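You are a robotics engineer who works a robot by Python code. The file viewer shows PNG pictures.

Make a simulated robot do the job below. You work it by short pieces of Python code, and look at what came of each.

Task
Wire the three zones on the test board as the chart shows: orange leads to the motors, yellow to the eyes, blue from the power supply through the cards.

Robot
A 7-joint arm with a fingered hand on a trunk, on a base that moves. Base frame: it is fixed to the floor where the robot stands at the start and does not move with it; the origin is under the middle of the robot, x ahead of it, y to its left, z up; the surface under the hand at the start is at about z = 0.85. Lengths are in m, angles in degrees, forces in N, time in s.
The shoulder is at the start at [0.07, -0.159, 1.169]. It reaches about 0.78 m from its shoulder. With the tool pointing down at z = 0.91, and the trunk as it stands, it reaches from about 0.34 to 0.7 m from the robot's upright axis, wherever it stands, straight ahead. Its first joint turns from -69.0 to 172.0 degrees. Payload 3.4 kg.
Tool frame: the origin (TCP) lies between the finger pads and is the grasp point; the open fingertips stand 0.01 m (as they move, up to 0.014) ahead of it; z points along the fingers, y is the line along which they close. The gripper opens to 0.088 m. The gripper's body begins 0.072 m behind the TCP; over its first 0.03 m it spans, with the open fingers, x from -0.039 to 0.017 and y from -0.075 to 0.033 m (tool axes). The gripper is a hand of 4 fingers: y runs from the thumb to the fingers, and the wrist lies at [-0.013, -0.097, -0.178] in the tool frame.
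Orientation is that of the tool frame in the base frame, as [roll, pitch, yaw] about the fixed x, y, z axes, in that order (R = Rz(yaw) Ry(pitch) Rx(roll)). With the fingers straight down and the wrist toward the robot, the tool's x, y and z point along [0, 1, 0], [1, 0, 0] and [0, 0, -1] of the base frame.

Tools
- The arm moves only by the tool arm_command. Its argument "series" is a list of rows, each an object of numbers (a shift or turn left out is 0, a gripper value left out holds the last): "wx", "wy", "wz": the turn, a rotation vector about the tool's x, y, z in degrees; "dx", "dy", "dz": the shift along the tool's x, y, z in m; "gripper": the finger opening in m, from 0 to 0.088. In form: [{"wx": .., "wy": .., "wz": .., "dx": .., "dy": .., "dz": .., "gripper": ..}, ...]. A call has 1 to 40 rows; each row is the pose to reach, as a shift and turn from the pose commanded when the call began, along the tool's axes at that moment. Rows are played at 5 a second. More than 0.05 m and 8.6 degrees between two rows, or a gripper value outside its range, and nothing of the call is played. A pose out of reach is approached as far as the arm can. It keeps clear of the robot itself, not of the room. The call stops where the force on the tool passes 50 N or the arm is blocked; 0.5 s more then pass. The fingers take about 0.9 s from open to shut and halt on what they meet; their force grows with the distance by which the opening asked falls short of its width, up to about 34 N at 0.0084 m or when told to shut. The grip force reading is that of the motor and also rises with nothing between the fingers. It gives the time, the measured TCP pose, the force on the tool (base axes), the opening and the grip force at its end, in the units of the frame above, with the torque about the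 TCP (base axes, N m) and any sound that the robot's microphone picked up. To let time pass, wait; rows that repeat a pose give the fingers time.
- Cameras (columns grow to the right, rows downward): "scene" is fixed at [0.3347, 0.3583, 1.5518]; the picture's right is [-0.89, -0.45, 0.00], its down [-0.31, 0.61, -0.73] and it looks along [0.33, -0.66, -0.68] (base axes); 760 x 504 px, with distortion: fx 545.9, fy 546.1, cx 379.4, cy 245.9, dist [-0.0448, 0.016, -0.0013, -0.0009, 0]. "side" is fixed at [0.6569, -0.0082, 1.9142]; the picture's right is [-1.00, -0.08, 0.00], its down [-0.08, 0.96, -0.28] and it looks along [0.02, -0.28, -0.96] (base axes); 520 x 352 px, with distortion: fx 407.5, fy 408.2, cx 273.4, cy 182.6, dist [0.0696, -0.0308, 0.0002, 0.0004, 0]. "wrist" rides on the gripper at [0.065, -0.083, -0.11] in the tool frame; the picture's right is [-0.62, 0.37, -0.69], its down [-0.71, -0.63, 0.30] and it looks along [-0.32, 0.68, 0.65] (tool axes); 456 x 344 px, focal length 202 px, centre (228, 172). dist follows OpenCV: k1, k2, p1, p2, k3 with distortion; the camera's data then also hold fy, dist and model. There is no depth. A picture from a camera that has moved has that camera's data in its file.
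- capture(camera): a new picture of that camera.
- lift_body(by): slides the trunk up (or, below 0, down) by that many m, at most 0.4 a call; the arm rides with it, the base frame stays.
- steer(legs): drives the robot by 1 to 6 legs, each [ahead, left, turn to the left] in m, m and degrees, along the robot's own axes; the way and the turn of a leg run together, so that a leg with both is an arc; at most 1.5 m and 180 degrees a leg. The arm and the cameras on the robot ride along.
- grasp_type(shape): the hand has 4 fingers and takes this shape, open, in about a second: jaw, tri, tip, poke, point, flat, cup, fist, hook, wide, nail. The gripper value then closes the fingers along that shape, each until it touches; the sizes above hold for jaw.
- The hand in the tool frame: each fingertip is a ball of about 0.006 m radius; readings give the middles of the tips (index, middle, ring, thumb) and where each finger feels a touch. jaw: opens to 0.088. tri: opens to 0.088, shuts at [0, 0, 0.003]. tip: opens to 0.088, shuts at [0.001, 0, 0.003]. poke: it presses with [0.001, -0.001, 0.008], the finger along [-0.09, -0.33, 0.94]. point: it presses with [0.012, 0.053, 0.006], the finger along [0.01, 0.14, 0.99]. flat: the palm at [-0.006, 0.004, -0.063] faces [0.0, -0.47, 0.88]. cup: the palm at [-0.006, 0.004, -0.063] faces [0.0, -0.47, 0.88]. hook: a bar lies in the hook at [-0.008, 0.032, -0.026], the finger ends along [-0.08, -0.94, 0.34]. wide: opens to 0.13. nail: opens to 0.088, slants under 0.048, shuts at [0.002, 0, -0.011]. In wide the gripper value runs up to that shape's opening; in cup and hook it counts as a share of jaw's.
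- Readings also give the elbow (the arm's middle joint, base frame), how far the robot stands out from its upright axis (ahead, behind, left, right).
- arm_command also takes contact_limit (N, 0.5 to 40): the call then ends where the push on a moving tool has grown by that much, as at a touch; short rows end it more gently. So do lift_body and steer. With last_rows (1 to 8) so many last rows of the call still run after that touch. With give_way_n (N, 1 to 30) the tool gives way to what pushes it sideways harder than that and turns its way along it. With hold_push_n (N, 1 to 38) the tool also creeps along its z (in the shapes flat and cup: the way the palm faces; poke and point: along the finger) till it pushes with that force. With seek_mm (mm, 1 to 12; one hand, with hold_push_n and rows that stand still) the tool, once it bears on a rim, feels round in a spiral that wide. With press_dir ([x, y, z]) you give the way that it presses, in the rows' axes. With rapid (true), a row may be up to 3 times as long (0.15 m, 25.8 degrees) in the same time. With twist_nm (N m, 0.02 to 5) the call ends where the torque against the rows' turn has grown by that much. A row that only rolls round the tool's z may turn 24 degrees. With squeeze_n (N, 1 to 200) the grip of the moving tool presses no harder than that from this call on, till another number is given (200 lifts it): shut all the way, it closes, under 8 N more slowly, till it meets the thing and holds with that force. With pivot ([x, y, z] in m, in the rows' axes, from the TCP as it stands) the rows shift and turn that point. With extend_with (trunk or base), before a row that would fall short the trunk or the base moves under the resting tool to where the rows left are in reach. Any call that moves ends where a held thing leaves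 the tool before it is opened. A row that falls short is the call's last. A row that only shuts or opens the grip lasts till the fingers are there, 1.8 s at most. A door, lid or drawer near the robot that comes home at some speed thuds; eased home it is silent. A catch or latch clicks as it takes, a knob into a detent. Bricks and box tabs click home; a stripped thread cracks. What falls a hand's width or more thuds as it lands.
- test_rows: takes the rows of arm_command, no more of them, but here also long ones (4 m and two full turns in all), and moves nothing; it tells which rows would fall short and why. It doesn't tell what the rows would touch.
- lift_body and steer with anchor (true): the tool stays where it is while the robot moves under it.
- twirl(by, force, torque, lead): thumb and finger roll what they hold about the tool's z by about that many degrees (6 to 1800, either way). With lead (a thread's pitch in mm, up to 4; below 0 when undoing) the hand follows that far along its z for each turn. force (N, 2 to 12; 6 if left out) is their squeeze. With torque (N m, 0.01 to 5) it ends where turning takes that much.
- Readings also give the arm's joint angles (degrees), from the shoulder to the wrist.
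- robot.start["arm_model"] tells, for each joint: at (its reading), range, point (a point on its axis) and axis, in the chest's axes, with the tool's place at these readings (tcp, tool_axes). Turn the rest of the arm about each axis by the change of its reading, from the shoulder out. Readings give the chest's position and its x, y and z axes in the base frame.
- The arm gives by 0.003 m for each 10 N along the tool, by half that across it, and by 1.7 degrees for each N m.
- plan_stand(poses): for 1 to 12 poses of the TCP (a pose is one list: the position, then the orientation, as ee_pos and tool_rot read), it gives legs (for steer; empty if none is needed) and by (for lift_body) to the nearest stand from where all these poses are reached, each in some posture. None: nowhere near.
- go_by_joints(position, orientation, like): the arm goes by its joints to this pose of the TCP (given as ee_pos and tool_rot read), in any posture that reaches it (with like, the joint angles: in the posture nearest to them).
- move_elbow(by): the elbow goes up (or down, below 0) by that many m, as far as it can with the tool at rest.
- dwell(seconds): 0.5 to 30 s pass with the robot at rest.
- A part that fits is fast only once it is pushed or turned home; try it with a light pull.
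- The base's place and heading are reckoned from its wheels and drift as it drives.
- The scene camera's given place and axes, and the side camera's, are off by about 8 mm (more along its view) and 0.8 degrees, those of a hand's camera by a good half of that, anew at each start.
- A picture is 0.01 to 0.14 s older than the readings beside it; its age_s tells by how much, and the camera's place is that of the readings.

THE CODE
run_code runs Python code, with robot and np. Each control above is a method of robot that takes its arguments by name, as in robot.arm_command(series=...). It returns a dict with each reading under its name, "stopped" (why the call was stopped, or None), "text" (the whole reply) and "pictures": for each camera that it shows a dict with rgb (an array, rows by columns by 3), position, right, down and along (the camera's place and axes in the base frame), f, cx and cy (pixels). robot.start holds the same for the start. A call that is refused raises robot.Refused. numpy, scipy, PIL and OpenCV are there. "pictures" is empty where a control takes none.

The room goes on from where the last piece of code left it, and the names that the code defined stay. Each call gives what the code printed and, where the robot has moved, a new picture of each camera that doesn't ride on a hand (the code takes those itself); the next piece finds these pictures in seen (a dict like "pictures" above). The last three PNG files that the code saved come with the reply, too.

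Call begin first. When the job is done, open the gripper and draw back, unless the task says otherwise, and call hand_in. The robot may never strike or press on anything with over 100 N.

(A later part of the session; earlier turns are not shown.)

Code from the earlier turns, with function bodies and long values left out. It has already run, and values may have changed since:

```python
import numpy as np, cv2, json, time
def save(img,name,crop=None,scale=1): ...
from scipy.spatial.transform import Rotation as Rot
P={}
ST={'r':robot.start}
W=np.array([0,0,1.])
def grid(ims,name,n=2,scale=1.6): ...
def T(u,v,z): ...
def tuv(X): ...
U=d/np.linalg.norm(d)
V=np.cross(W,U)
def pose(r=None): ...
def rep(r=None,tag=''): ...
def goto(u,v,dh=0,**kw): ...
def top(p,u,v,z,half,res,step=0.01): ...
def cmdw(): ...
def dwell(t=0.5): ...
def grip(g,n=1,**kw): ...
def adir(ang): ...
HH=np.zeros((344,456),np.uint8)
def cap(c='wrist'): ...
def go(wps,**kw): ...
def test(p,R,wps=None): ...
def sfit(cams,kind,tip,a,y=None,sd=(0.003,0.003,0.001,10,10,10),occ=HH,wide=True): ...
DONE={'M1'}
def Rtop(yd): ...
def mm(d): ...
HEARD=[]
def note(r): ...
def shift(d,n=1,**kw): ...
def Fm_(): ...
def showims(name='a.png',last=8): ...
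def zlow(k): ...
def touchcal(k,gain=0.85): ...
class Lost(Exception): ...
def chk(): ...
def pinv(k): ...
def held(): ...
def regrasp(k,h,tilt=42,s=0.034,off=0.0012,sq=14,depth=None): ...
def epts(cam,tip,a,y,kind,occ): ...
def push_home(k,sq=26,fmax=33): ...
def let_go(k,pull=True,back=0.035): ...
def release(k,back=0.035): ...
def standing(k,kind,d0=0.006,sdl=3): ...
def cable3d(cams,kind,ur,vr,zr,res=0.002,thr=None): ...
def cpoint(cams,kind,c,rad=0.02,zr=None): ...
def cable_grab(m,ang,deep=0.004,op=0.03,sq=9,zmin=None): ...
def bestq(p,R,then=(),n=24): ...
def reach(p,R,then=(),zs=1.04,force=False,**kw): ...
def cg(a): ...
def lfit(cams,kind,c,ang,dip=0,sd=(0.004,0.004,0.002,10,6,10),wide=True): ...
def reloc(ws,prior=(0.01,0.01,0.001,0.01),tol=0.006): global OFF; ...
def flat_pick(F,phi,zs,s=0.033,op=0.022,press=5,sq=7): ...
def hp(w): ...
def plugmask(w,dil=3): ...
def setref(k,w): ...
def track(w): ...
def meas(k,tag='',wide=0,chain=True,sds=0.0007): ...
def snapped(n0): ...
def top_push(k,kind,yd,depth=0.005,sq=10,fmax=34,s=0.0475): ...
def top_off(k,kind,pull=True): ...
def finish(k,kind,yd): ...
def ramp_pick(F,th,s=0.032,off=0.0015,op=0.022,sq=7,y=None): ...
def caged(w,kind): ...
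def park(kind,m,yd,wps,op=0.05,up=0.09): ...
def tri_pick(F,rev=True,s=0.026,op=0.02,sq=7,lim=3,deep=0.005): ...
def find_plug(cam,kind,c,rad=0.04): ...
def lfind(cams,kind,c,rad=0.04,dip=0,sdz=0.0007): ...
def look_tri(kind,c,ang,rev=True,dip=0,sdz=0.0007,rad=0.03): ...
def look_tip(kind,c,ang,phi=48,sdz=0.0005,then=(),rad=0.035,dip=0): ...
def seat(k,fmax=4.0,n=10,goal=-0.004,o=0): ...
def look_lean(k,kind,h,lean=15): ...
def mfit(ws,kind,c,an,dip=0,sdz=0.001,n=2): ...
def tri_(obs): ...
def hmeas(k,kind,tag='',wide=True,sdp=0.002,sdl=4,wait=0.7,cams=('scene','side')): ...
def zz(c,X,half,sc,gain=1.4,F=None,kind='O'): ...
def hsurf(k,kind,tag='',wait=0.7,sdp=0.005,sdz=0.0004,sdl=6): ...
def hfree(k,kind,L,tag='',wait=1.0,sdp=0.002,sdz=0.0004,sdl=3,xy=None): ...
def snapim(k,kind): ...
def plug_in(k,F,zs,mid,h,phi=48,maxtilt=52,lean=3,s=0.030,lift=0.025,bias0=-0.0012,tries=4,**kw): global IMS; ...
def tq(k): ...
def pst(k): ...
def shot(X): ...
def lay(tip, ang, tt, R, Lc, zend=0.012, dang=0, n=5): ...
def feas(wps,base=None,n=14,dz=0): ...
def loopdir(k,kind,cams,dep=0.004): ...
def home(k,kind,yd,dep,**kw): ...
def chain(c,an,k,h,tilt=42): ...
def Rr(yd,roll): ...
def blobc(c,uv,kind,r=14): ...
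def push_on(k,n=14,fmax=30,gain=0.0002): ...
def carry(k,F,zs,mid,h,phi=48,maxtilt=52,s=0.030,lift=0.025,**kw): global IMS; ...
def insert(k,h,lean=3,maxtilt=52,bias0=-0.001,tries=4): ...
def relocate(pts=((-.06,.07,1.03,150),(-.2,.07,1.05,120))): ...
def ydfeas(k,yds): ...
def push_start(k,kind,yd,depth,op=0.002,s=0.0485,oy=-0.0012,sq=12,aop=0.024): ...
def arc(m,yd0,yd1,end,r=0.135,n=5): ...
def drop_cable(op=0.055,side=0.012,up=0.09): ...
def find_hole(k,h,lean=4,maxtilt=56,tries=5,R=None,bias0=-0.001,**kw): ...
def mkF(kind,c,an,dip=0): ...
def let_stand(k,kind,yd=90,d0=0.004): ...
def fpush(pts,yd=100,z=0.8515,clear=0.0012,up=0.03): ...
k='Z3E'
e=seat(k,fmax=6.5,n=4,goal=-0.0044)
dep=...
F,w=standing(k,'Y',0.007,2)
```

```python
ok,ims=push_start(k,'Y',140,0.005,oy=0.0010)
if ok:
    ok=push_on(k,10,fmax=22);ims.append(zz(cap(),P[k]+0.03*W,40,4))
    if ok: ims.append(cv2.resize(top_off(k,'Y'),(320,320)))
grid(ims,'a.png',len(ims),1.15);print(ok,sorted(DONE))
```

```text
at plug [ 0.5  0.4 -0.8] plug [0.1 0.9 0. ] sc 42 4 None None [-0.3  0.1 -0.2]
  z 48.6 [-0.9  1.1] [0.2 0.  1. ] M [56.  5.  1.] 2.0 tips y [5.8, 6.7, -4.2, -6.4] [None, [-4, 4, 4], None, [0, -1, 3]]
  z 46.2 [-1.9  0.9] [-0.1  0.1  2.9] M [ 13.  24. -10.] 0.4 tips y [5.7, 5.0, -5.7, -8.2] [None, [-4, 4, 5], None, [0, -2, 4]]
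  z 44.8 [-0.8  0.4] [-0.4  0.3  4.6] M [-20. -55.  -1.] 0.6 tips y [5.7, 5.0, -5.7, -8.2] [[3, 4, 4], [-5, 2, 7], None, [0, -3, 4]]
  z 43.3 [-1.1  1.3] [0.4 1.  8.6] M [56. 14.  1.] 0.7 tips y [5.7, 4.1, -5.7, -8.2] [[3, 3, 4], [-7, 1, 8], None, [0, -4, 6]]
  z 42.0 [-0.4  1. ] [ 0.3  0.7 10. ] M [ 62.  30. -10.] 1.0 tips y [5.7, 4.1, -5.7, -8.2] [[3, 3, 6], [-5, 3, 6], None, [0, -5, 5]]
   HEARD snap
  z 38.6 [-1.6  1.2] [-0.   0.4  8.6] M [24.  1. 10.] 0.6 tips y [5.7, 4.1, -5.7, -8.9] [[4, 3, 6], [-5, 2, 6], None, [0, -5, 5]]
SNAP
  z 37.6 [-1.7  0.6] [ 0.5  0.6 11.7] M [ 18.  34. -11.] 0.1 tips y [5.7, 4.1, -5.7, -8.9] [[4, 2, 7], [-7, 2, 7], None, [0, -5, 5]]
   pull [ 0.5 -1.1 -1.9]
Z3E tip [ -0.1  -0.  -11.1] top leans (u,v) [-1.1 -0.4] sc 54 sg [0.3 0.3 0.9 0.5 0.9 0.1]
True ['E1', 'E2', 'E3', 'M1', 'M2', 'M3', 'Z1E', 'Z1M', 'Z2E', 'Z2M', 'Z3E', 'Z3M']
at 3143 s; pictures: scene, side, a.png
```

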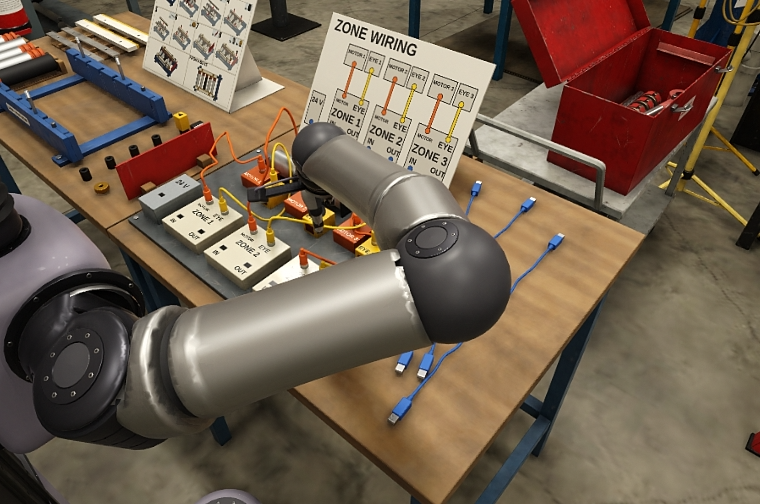

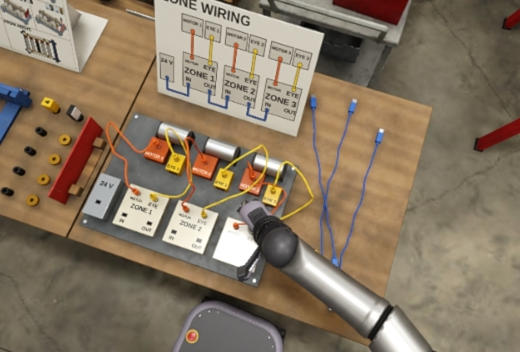

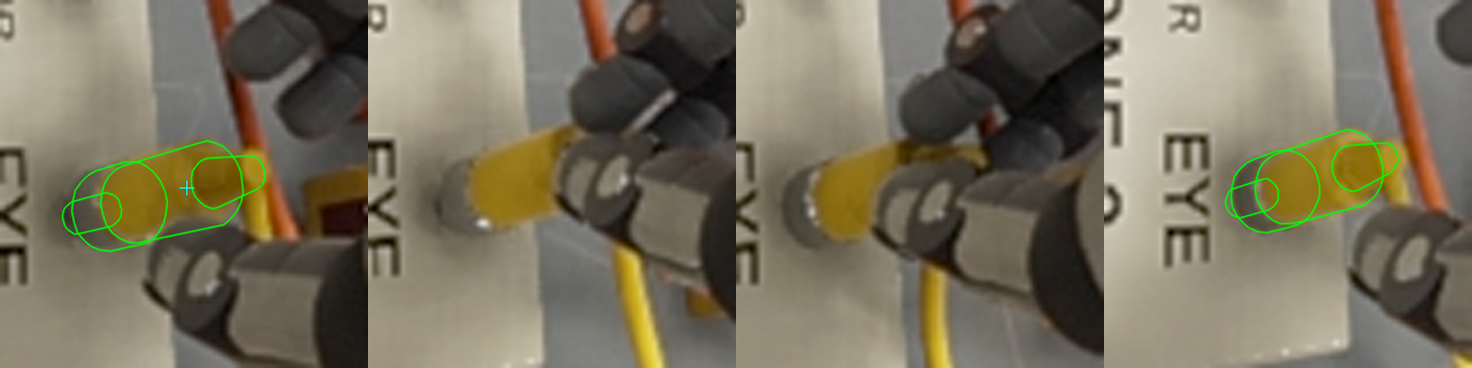

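```python
g=T(.2,.02,.8585);R=Rtop(183)
up=[(T(.2,.035,.92),Rr(175,0)),(T(.205,.07,1.0),Rr(140,5)),(T(.2,.14,1.12),Rr(105,22)),(T(.195,.2,1.25),Rr(100,30)),(T(.18,.17,1.36),Rr(100,30))]
dn=[(T(-.055,.02,1.39),Rr(100,30)),(T(-.12,.03,1.33),Rr(100,30)),(T(-.25,.04,1.22),Rr(95,22)),(T(-.37,.045,1.08),Rr(88,10)),(T(-.44,.045,.93),Rtop(82))]
for base in (None,(-.12,-.32),(-.2,-.32),(-.3,-.32),(-.4,-.32)): print(base,'up',round(feas([(g+0.05*W,R),(g,R)]+up,base,16)[0]),'dn',round(feas(dn,base,16)[0]),'all',round(feas([(g+0.05*W,R),(g,R)]+up+dn,base,16)[0]))
for base in [(-.3,-.32),(-.4,-.32),(-.5,-.32),(-.56,-.32)]:
    print(base,'PS',round(feas(chain((-.44,.045,.91),172,'PS',90),base)[0]),'Z1I',round(feas(chain((-.2,.04,.9),178,'Z1I',90),base)[0]))
sd=cap('side');s=cap('scene');save(top(s,-.42,.07,.9032,.08,.0002,0.01),'a.png')
```

```text
None up -1 dn -1 all -1
(-0.12, -0.32) up 1 dn -1 all -1
(-0.2, -0.32) up 11 dn 1 all 1
(-0.3, -0.32) up 21 dn 3 all 1
(-0.4, -0.32) up -9 dn -1 all -9
(-0.3, -0.32) PS 11 Z1I 0
(-0.4, -0.32) PS -9 Z1I -1
(-0.5, -0.32) PS -9 Z1I -1
(-0.56, -0.32) PS -9 Z1I 4
at 3143 s; pictures: a.png
```

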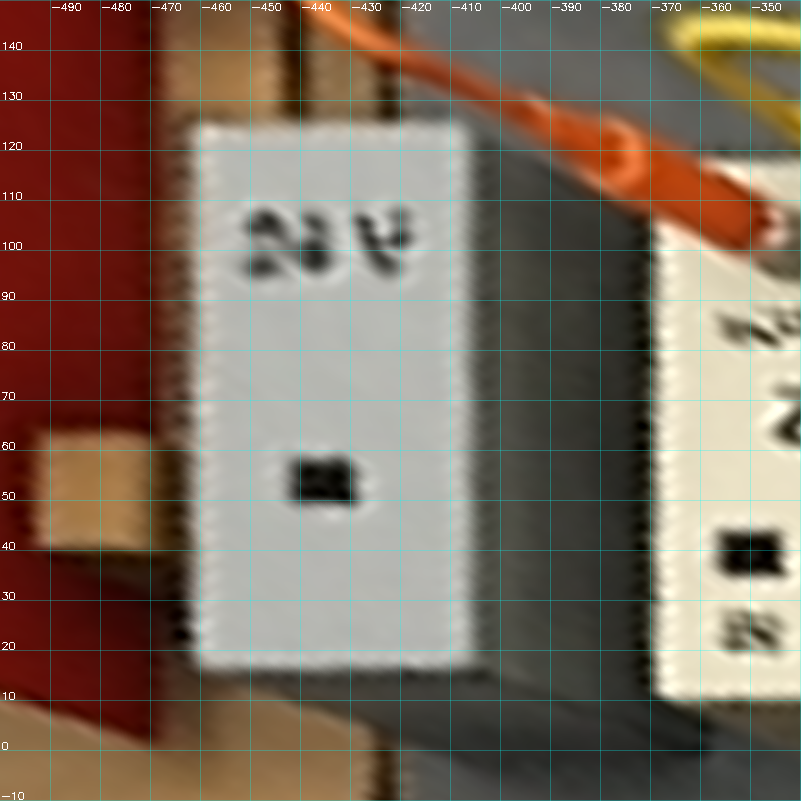

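```python
import time;t0=time.time()
dn=[(T(-.055,.02,1.39),Rr(100,30)),(T(-.12,.03,1.33),Rr(100,30)),(T(-.25,.04,1.22),Rr(100,22)),(T(-.37,.045,1.08),Rr(95,10)),(T(-.44,.045,.93),Rtop(90))]
for v in (-.32,-.4,-.47):
  for u in (-.15,-.25,-.35,-.45):
    base=(u,v)
    print(base,'up',round(feas([(g+0.05*W,R),(g,R)]+up,base,10)[0]),'dn',round(feas(dn,base,10)[0]),'PS',round(feas(chain((-.44,.045,.91),178,'PS',90),base,10)[0]),'Z1I',round(feas(chain((-.3,.04,.9),180,'Z1I',90),base,10)[0]),round(feas(chain((-.3,.045,.9),-160,'Z1I',90),base,10)[0]))
print(time.time()-t0)
```

```text
(-0.15, -0.32) up 30 dn -1 PS -9 Z1I 14 7
(-0.25, -0.32) up 4 dn -9 PS 10 Z1I 3 10
(-0.35, -0.32) up -1 dn -1 PS -9 Z1I -9 -1
(-0.45, -0.32) up -9 dn -1 PS -9 Z1I -1 -1
(-0.15, -0.4) up 33 dn -1 PS -9 Z1I 11 14
(-0.25, -0.4) up 17 dn 5 PS 24 Z1I 19 14
(-0.35, -0.4) up -9 dn 10 PS 16 Z1I 16 16
(-0.45, -0.4) up -9 dn 3 PS 15 Z1I 13 13
(-0.15, -0.47) up 25 dn -1 PS -9 Z1I 11 20
(-0.25, -0.47) up -9 dn 2 PS 1 Z1I 5 19
(-0.35, -0.47) up -9 dn 10 PS 15 Z1I 32 32
(-0.45, -0.47) up -9 dn -1 PS 32 Z1I 30 30
16.978206872940063
at 3143 s; pictures: none, as the robot has not moved
```

```python
go([(T(.0,.03,1.08),Rtop(150))],quiet=True)
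goto(-.25,-.40)
relocate(((-.2,.0,1.05,130),(-.06,.03,1.04,140),(.04,.05,1.04,165)))
grip(0.02,2)
reach(g+0.09*W,R,[(g,R)]+up+dn,grip=0.02)
F,im,w=look_tri('B',(.2,.02,.857),-87,rev=False);save(im,'a.png',None,2);save(w['rgb'],'b.png',None,1.6)
print(test(None,None,[(g,R)]+up+dn)[:250])
```

```text
base [-0.2535 -0.3971  0.    ] -107.63073080170662 None
reloc 10 rms 0.24 d [-1.8 -1.3 -0.8] dyaw 0.09
base [-0.2548 -0.3985  0.    ] -107.54274697433335
found [325.263   0.201   0.023 276.   ]
B centre [0.2026 0.022  0.8578] ang/dip [-85.5   1.7] y [-1.   -0.08 -0.01] sc 190 sg [0.4 0.2 0.6 0.9 1.6 2. ]
every row is in reach
at 3157 s; pictures: scene, side, a.png, b.png
```

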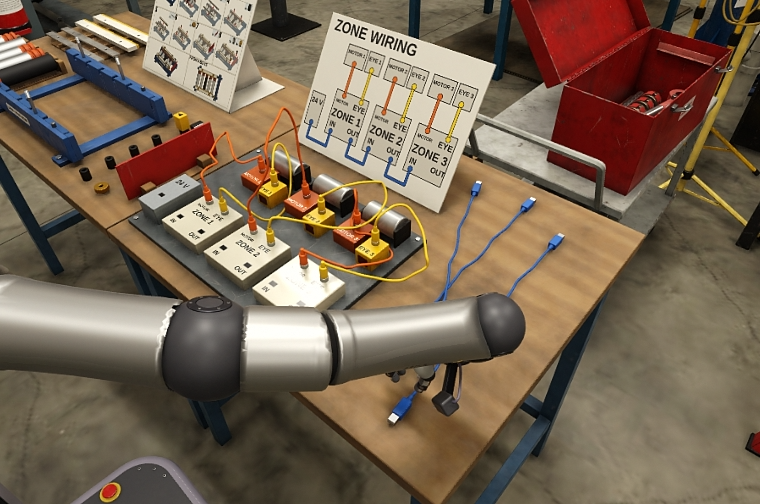

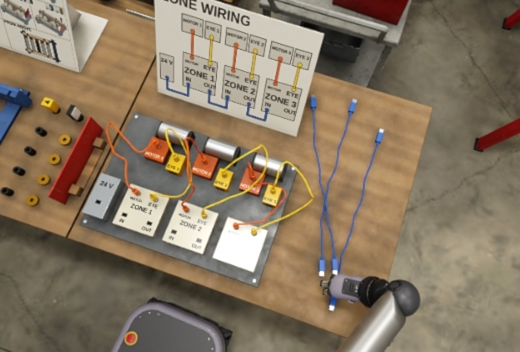

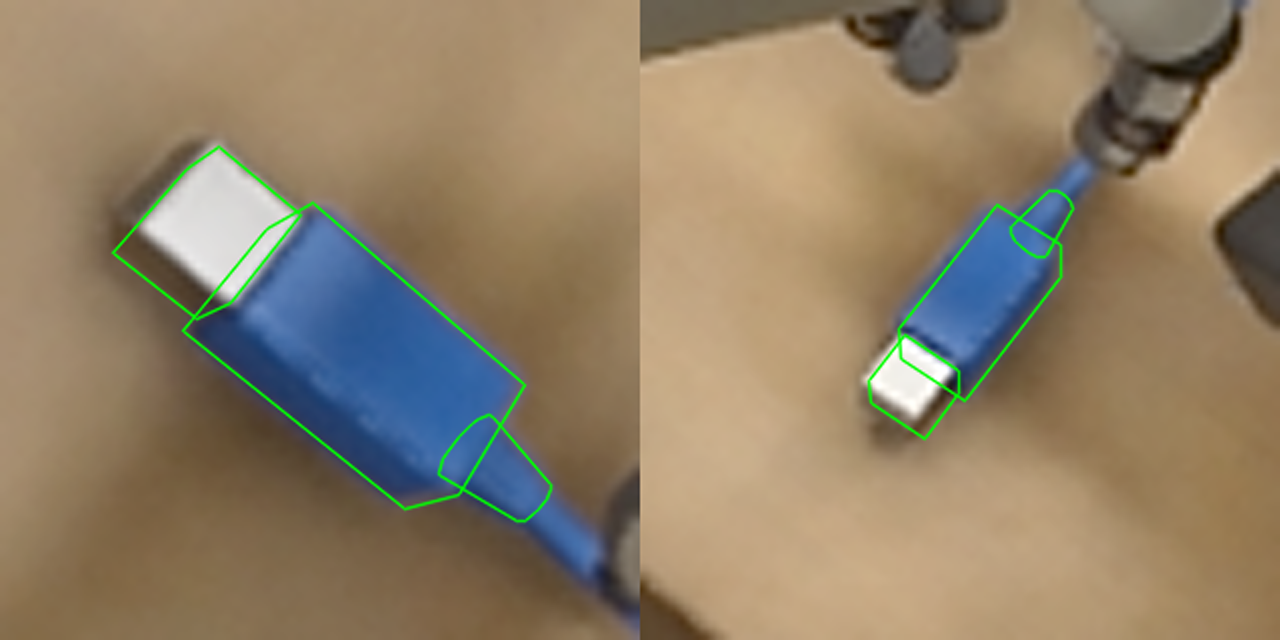

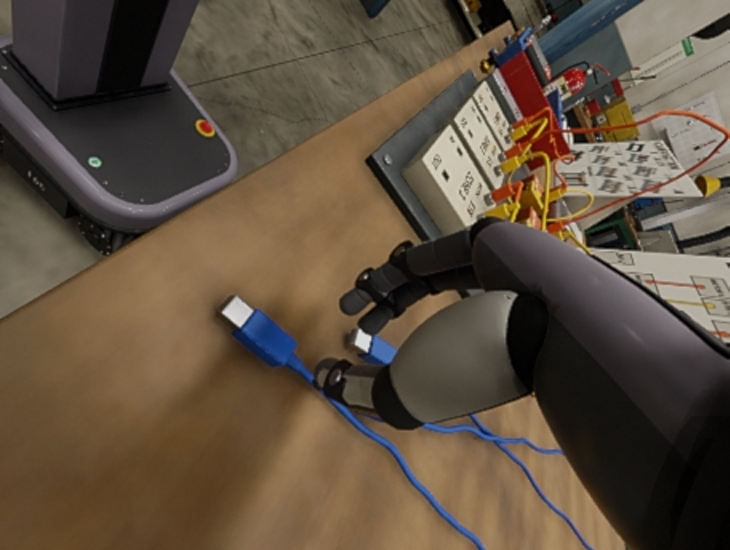

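```python
tri_pick(F,rev=False,s=0.027,op=0.020,sq=10)
print(held())
if held():
    go(up[:1],step=0.012,quiet=True);note(dwell(0.5));print(ST['r'].get('touch'),ST['r']['gripper_width'])
    w=cap();s=cap('scene');p,R=pose();X=p+0.012*R[:,0]+0.004*R[:,2]
    grid([zz(w,X,40,8),zz(s,X,40,8)],'a.png',2,1.1)
```

```text
down -1.0 [None, None, None, [0.0029, -0.0191, 0.01]] [0.2, -0.2, 1.4]
 t 3162.4 uvz [0.2047 0.0235 0.8605] Fuvw [-0.4  0.6  0.1] w 0.0115 gf 10.4 q [  86   59   58   38  -32  -90 -130]   {'mean force': [0.13, 0.06, 0.92], 'touch': [[0.0077, 0.0076, 0.0034], [-0.0081, 0.0067, 0.003], None, [0.0003, -0.0077, 0.0014]]}
True
[[0.0088, 0.0073, 0.003], [-0.0079, 0.0073, 0.0029], None, [0.0002, -0.0079, 0.0026]] 0.01
at 3165 s; pictures: scene, side, a.png
```

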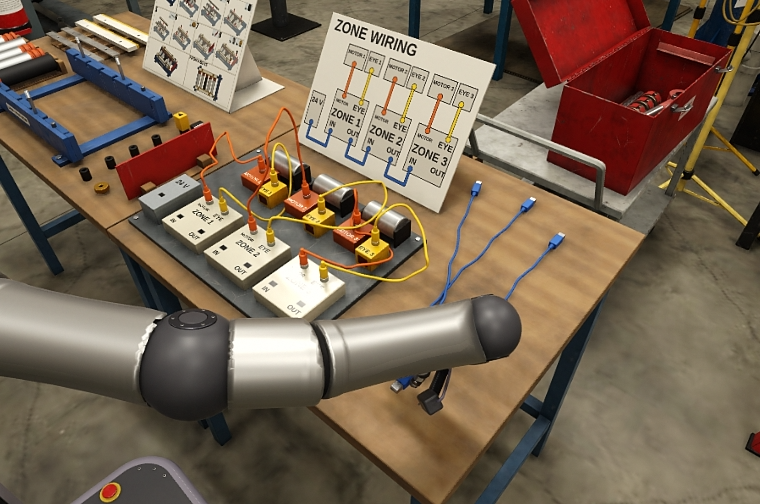

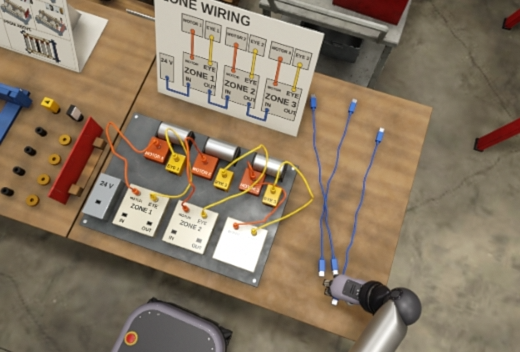

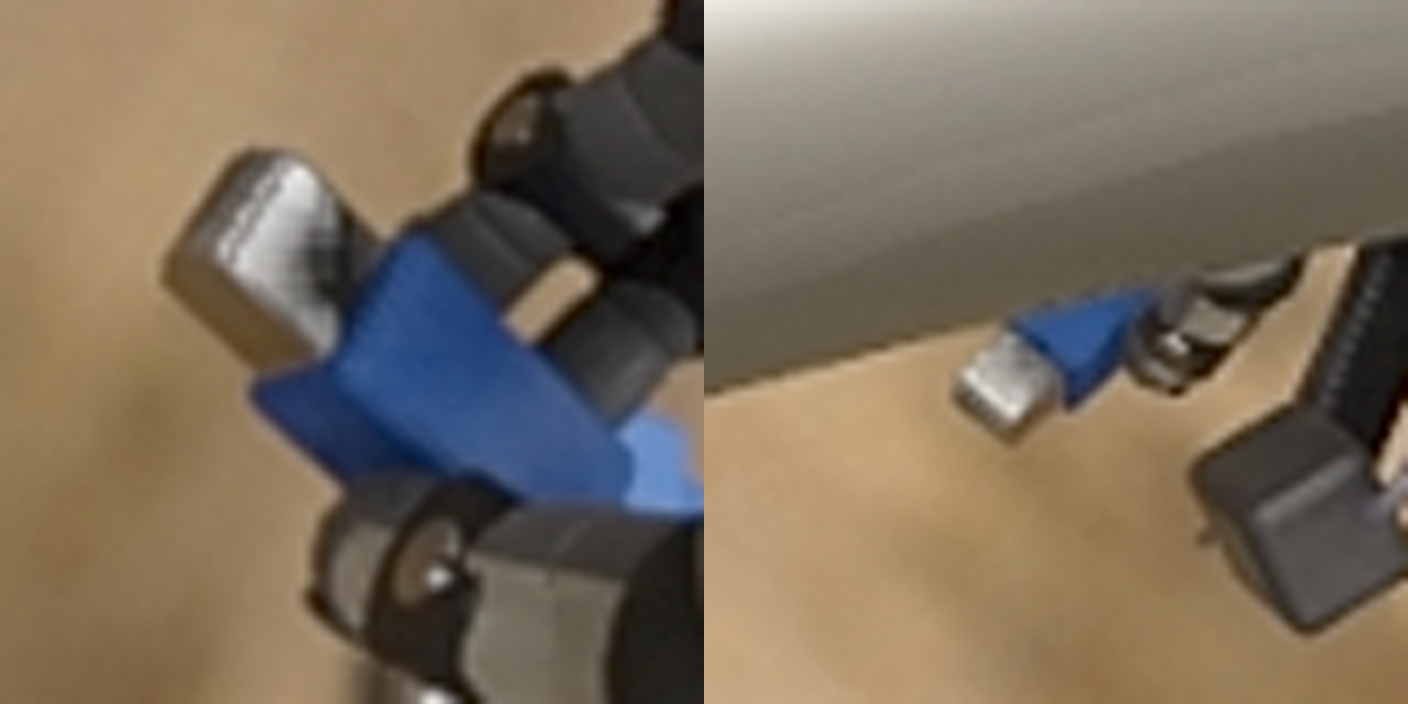

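```python
w=cap();p,R=w['tool']
Fh=sfit([w],'B',p+0.027*R[:,0]+0.004*R[:,2],R[:,0],R[:,1],sd=(.002,.002,.001,4,6,4),occ=HH,wide=True)
print(np.round(R.T@(Fh['tip']-p)*1e3,1),np.round(R.T@Fh['a'],3),np.round(R.T@Fh['y'],3),Fh['sc'])
save(zz(w,X,40,12,F=Fh,kind='B'),'a.png')
```

```text
[26.5  0.1  3.8] [0.995 0.029 0.094] [-0.03   1.     0.001] 112.65840540267271
at 3165 s; pictures: a.png
```

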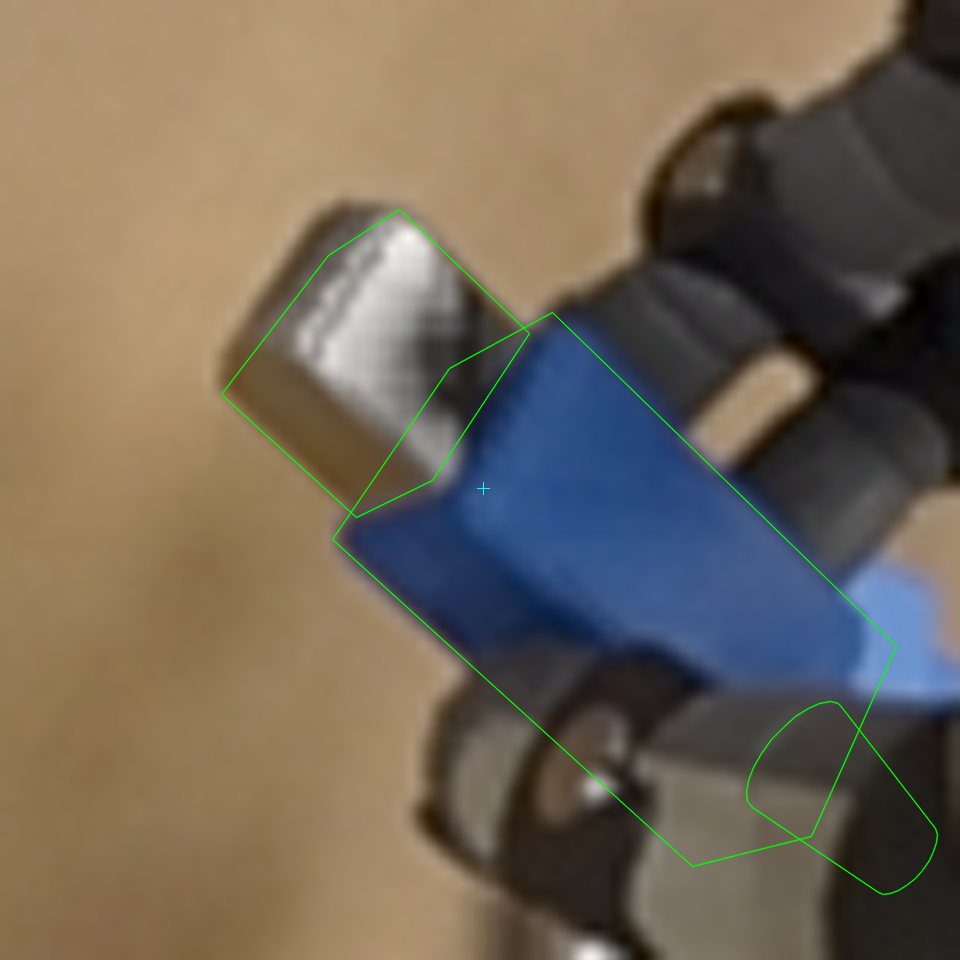

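```python
go(up[1:],step=0.02,quiet=True);dwell(2.5);rep();s=cap('scene');sd=cap('side');save(s['rgb'],'a.png',(250,60,660,420),2.5);save(sd['rgb'],'b.png',(230,80,450,330),4)
```

```text
t 3173.8 uvz [0.1771 0.1715 1.3593] Fuvw [-0.2  0.5 -0.4] w 0.0098 gf 9.7 q [141  54  66  44 -56 -62 -25]   {'mean force': [0.0, 0.03, -0.25], 'touch': [[0.0057, 0.0072, 0.003], [-0.0083, 0.0068, 0.003], None, [-0.0012, -0.0081, 0.0032]]}
at 3174 s; pictures: scene, side, a.png, b.png
```

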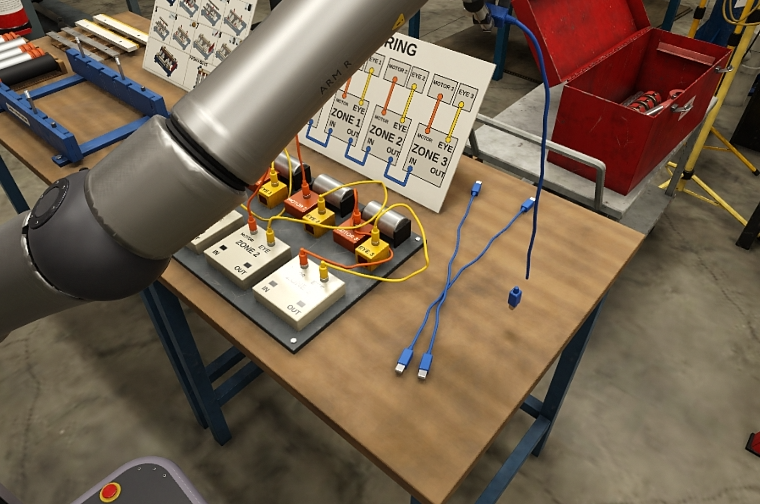

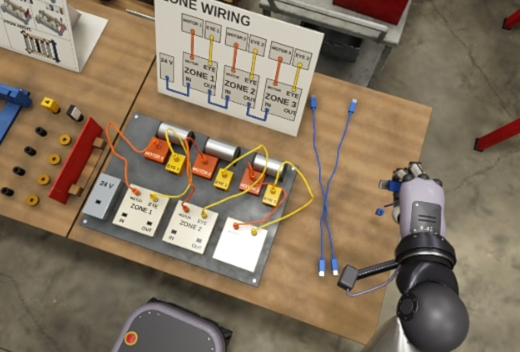

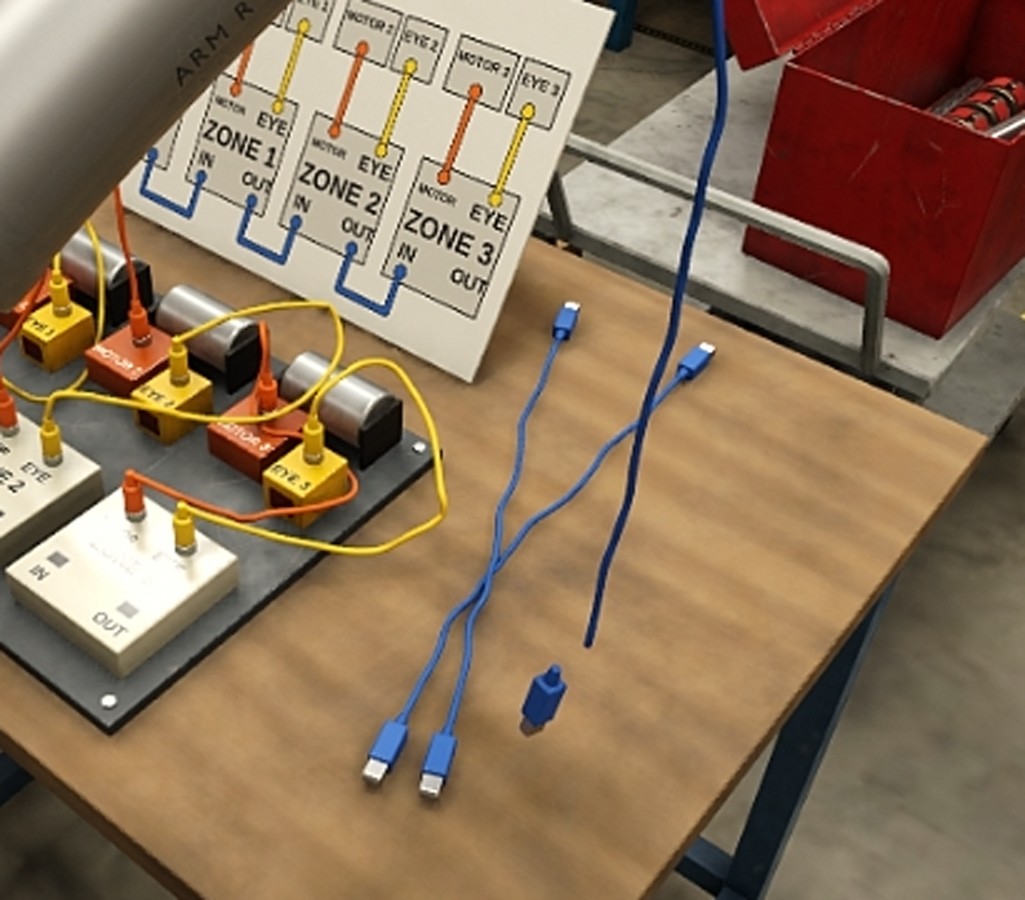

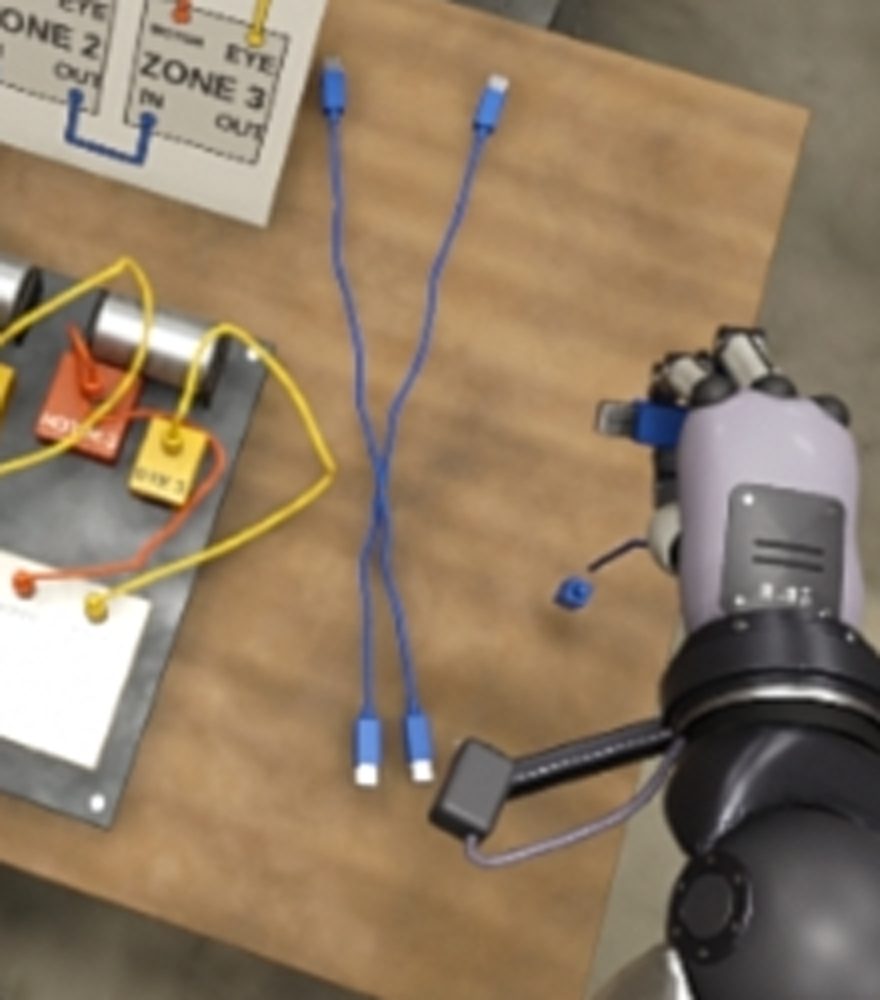

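```python
ims=[]
for i in range(4):
    dwell(2.0);s=cap('scene');ims.append(s['rgb'][230:340,480:560])
sd=cap('side');grid(ims,'a.png',4,4);save(sd['rgb'],'b.png',(340,170,420,250),5)
```

```text
at 3186 s; pictures: scene, side, a.png, b.png
```

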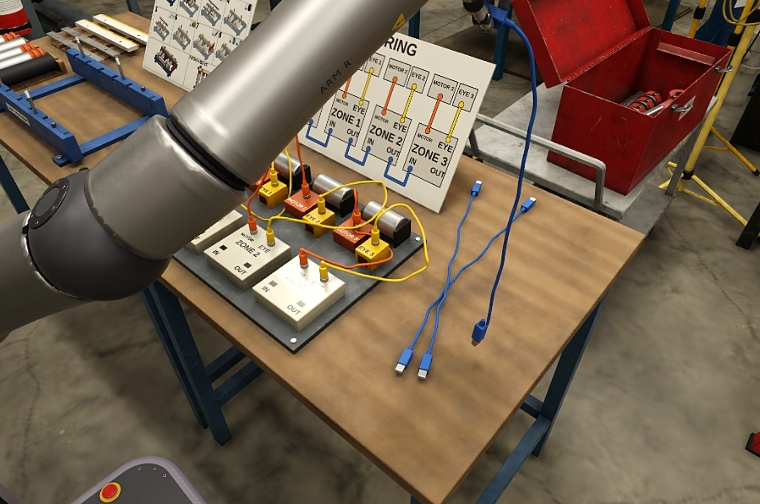

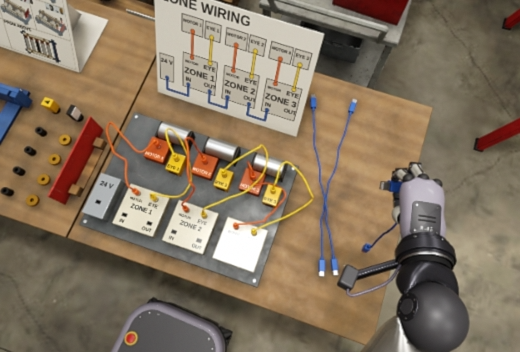

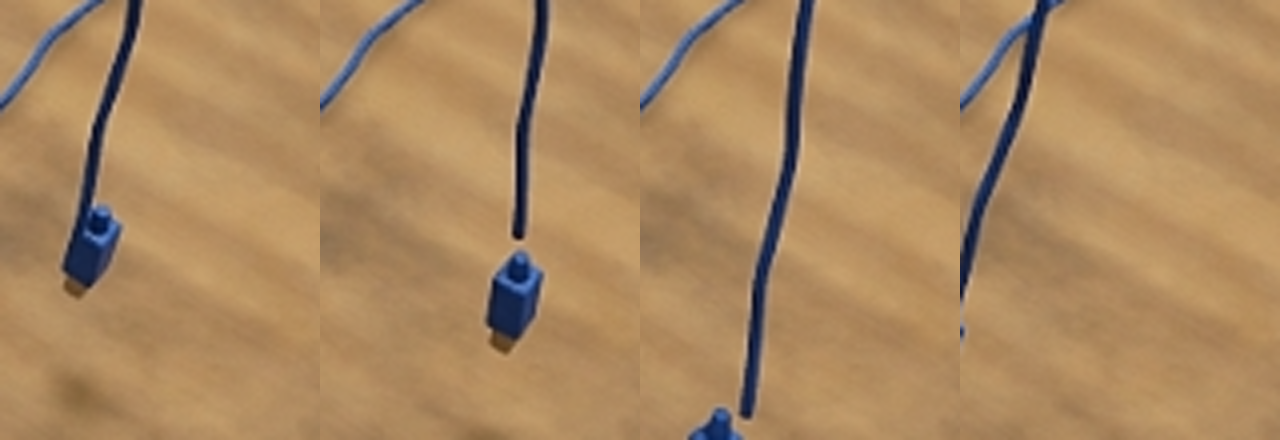

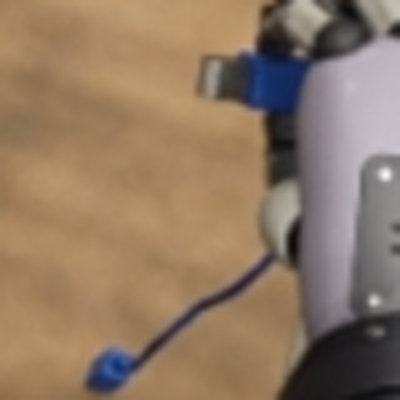

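```python
X=tri_([(seen['scene'] if False else s,(475.5,342)),(sd,(361.5,244))]);print(tuv(X))
p,R=cmdw();go([(p-0.043*W,R)],step=0.006,quiet=True);dwell(3);s1=cap('scene')
go([(p-0.015*W,R)],step=0.003,quiet=True);ims=[s1['rgb'][250:370,450:550]];S=[]
for i in range(3):
    dwell(0.5);s=cap('scene');sd=cap('side');S.append((s,sd));ims.append(s['rgb'][250:370,450:550])
grid(ims,'a.png',4,3.5);save(sd['rgb'],'b.png',(340,180,420,260),5)
```

```text
[0.2271 0.1698 0.8864]
at 3200 s; pictures: scene, side, a.png, b.png
```

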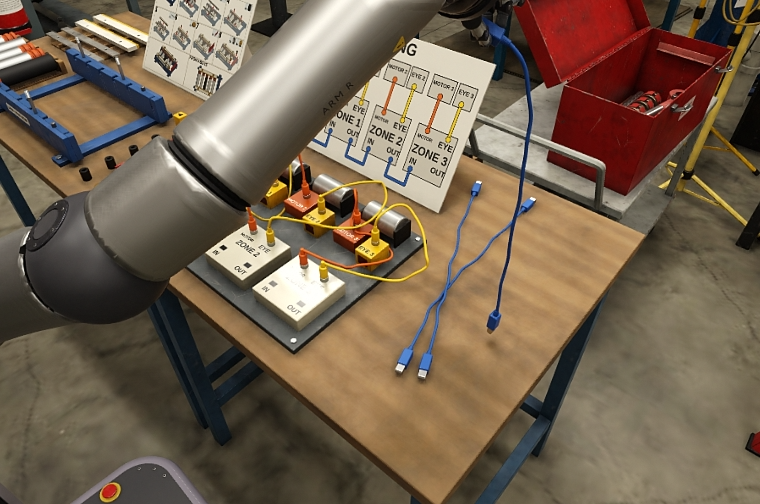

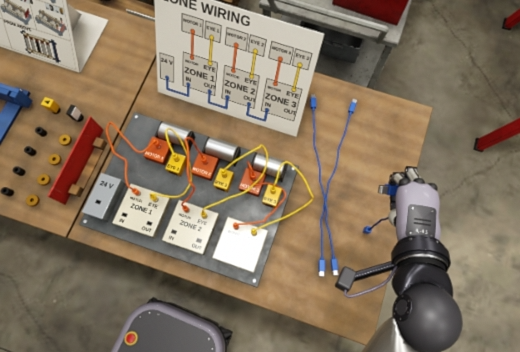

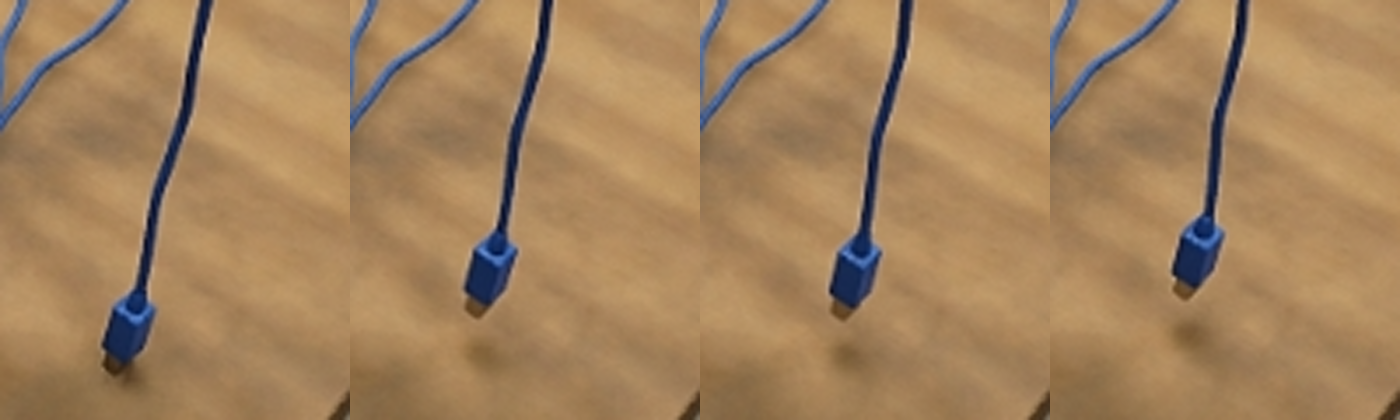

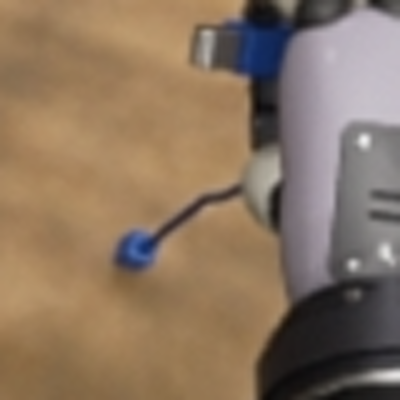

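```python
X=tri_([(s,(488.5,338)),(sd,(366.5,230))]);p,R=pose();off=X-p;print(tuv(X),mm(off))
def smooth(wps,T_=5.4,**kw):
    # constant-speed path with eased ends
    p0,R0=cmdw();pts=[(p0,R0)]+list(wps);L=np.r_[0,np.cumsum([np.linalg.norm(b[0]-a[0])+0.1*np.linalg.norm(Rot.from_matrix(b[1]@a[1].T).as_rotvec()) for a,b in zip(pts,pts[1:])])];n=int(round(T_*5));o=[]
    for i in range(1,n+1):
        f=i/n;f=f-np.sin(2*np.pi*f)/(2*np.pi);x=f*L[-1];j=min(np.searchsorted(L,x,'right')-1,len(L)-2);t=(x-L[j])/(L[j+1]-L[j]);a,b=pts[j],pts[j+1]
        o.append((a[0]+(b[0]-a[0])*t,Rot.from_rotvec(Rot.from_matrix(b[1]@a[1].T).as_rotvec()*t).as_matrix()@a[1]))
    return go(o,step=0.05,astep=8.5,quiet=True,**kw)
R=Rr(100,30);tipB=T(-.022,.06,.8912);p0=tipB-off;print(tuv(p0))
wps=[(T(.12,.06,.92)-off,R),(T(.05,.045,.925)-off,R),(p0+0.02*W,R)];print(test(None,None,wps+dn[1:]))
smooth(wps,7.6);dwell(2);ims=[]
for i in range(3):
    dwell(0.5);s=cap('scene');ims.append(s['rgb'][220:340,250:370])
sd=cap('side');grid(ims,'a.png',3,4);rep()
```

```text
[0.2315 0.2122 0.8597] [  52.8   42.  -483.1]
[-0.0748  0.018   1.3743]
every row is in reach
 t 3214.9 uvz [-0.0751  0.017   1.3953] Fuvw [0.2 0.  0. ] w 0.0108 gf 9.5 q [153  62  88 106 -84 -76  38]   {'mean force': [-0.15, -0.3, -0.44], 'touch': [[0.0082, 0.0067, 0.0029], [-0.0074, 0.007, 0.0027], None, [0.0005, -0.008, 0.0034]]}
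at 3215 s; pictures: scene, side, a.png
```

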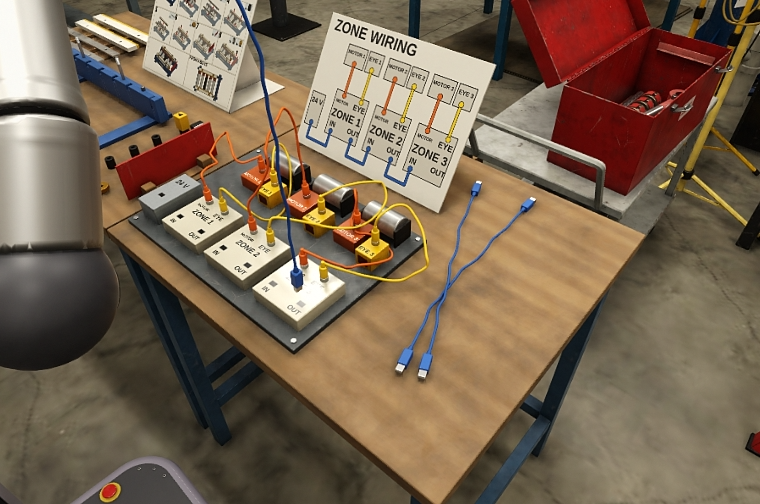

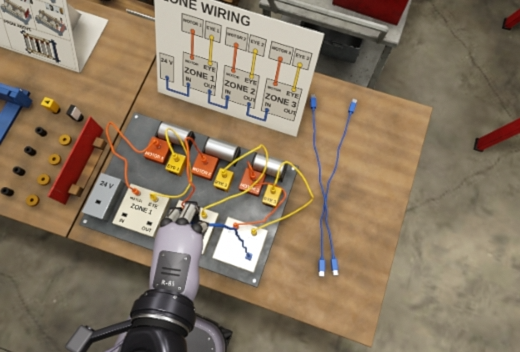

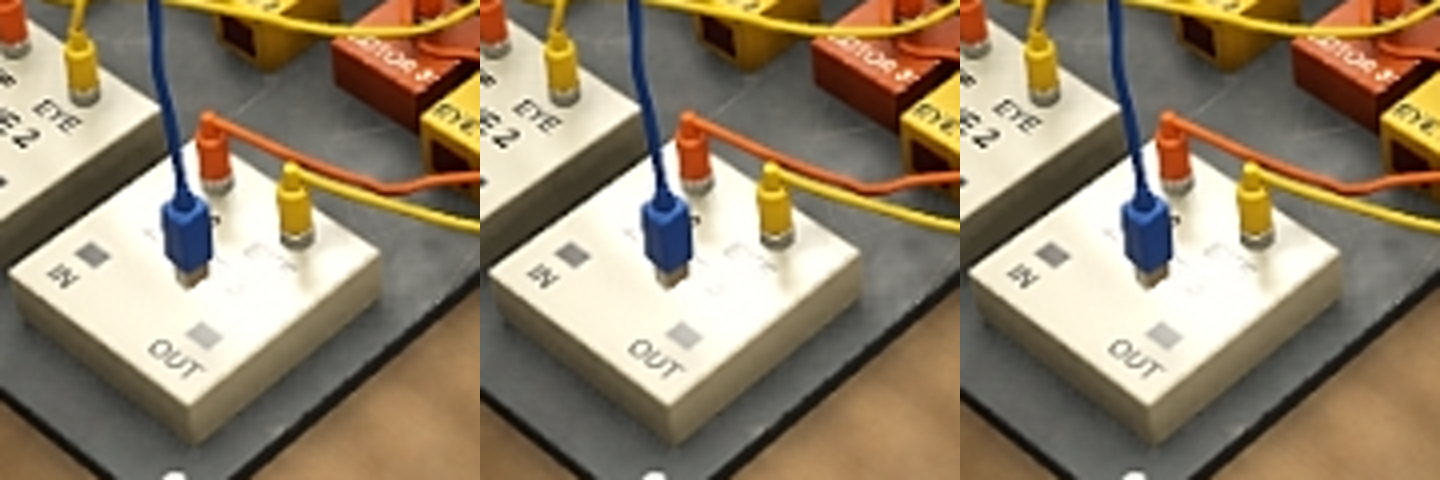

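```python
X=tri_([(s,(297.7,290.5)),(sd,(248.5,258))]);print(tuv(X))
best=[]
for ya in (0,30,60,90,120,150):
    Fx=sfit([s,sd],'B',X,-W,adir(ya),sd=(.003,.003,.003,3,3,12),occ=None,wide=True);best.append(Fx);print(ya,tuv(Fx['tip']),np.round(np.degrees(np.arctan2(Fx['y']@V,Fx['y']@U))),round(Fx['sc']))
Fx=max(best,key=lambda f:f['sc']);grid([zz(s,X+0.02*W,25,12,F=Fx,kind='B'),zz(sd,X+0.02*W,25,12,F=Fx,kind='B')],'a.png',2,1)
```

```text
[-0.0255  0.0419  0.9263]
0 [-0.0263  0.043   0.9285] 6.0 449
30 [-0.0263  0.0432  0.928 ] 14.0 423
60 [-0.0258  0.0437  0.929 ] 83.0 434
90 [-0.0258  0.0437  0.9292] 88.0 455
120 [-0.0256  0.0438  0.9293] 96.0 450
150 [-0.0266  0.0429  0.9291] 179.0 433
at 3215 s; pictures: a.png
```

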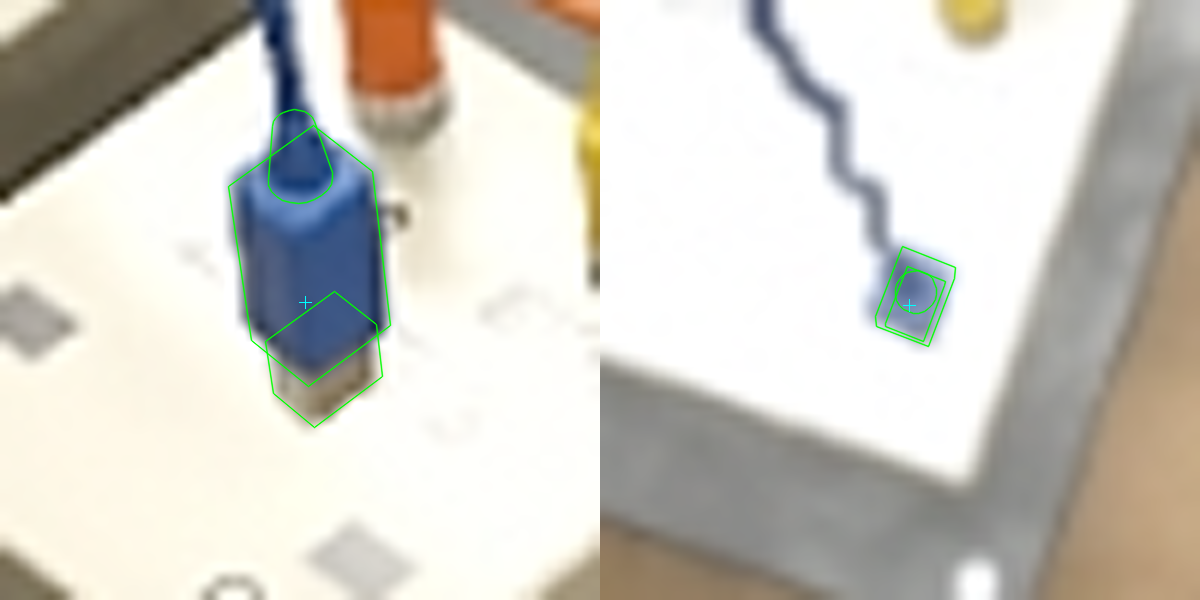

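```python
p,R=cmdw();p1=p+0.024*V+0.012*U
smooth([(p1,R)],2.8);dwell(1);smooth([(p1-0.036*W,R)],2.8);ims=[cap('scene')['rgb'][130:370,110:390]]
p0=p1-0.036*W
tip=T(-.014,.067,.8912);tt=R.T@(tip-p0)
wps=[(p0-0.035*U-0.014*W,R),(p0-0.07*U-0.04*W+0.008*V,R),(T(-.23,.05,1.275),Rr(100,26)),(T(-.31,.055,1.18),Rr(98,18))]
for a,b in wps: print(tuv(a),'%.3f'%np.linalg.norm(a-T(-.066,.067,.897)))
go(wps[:2],step=0.008,quiet=True);ims.append(cap('scene')['rgb'][130:370,110:390])
go(wps[2:],step=0.012,quiet=True);ims.append(cap('scene')['rgb'][130:370,110:390]);grid(ims,'a.png',3,1.8)
```

```text
[-0.0979  0.0418  1.3446] 0.449
[-0.1329  0.0498  1.3186] 0.427
[-0.23   0.05   1.275] 0.412
[-0.31   0.055  1.18 ] 0.374
at 3230 s; pictures: scene, side, a.png
```

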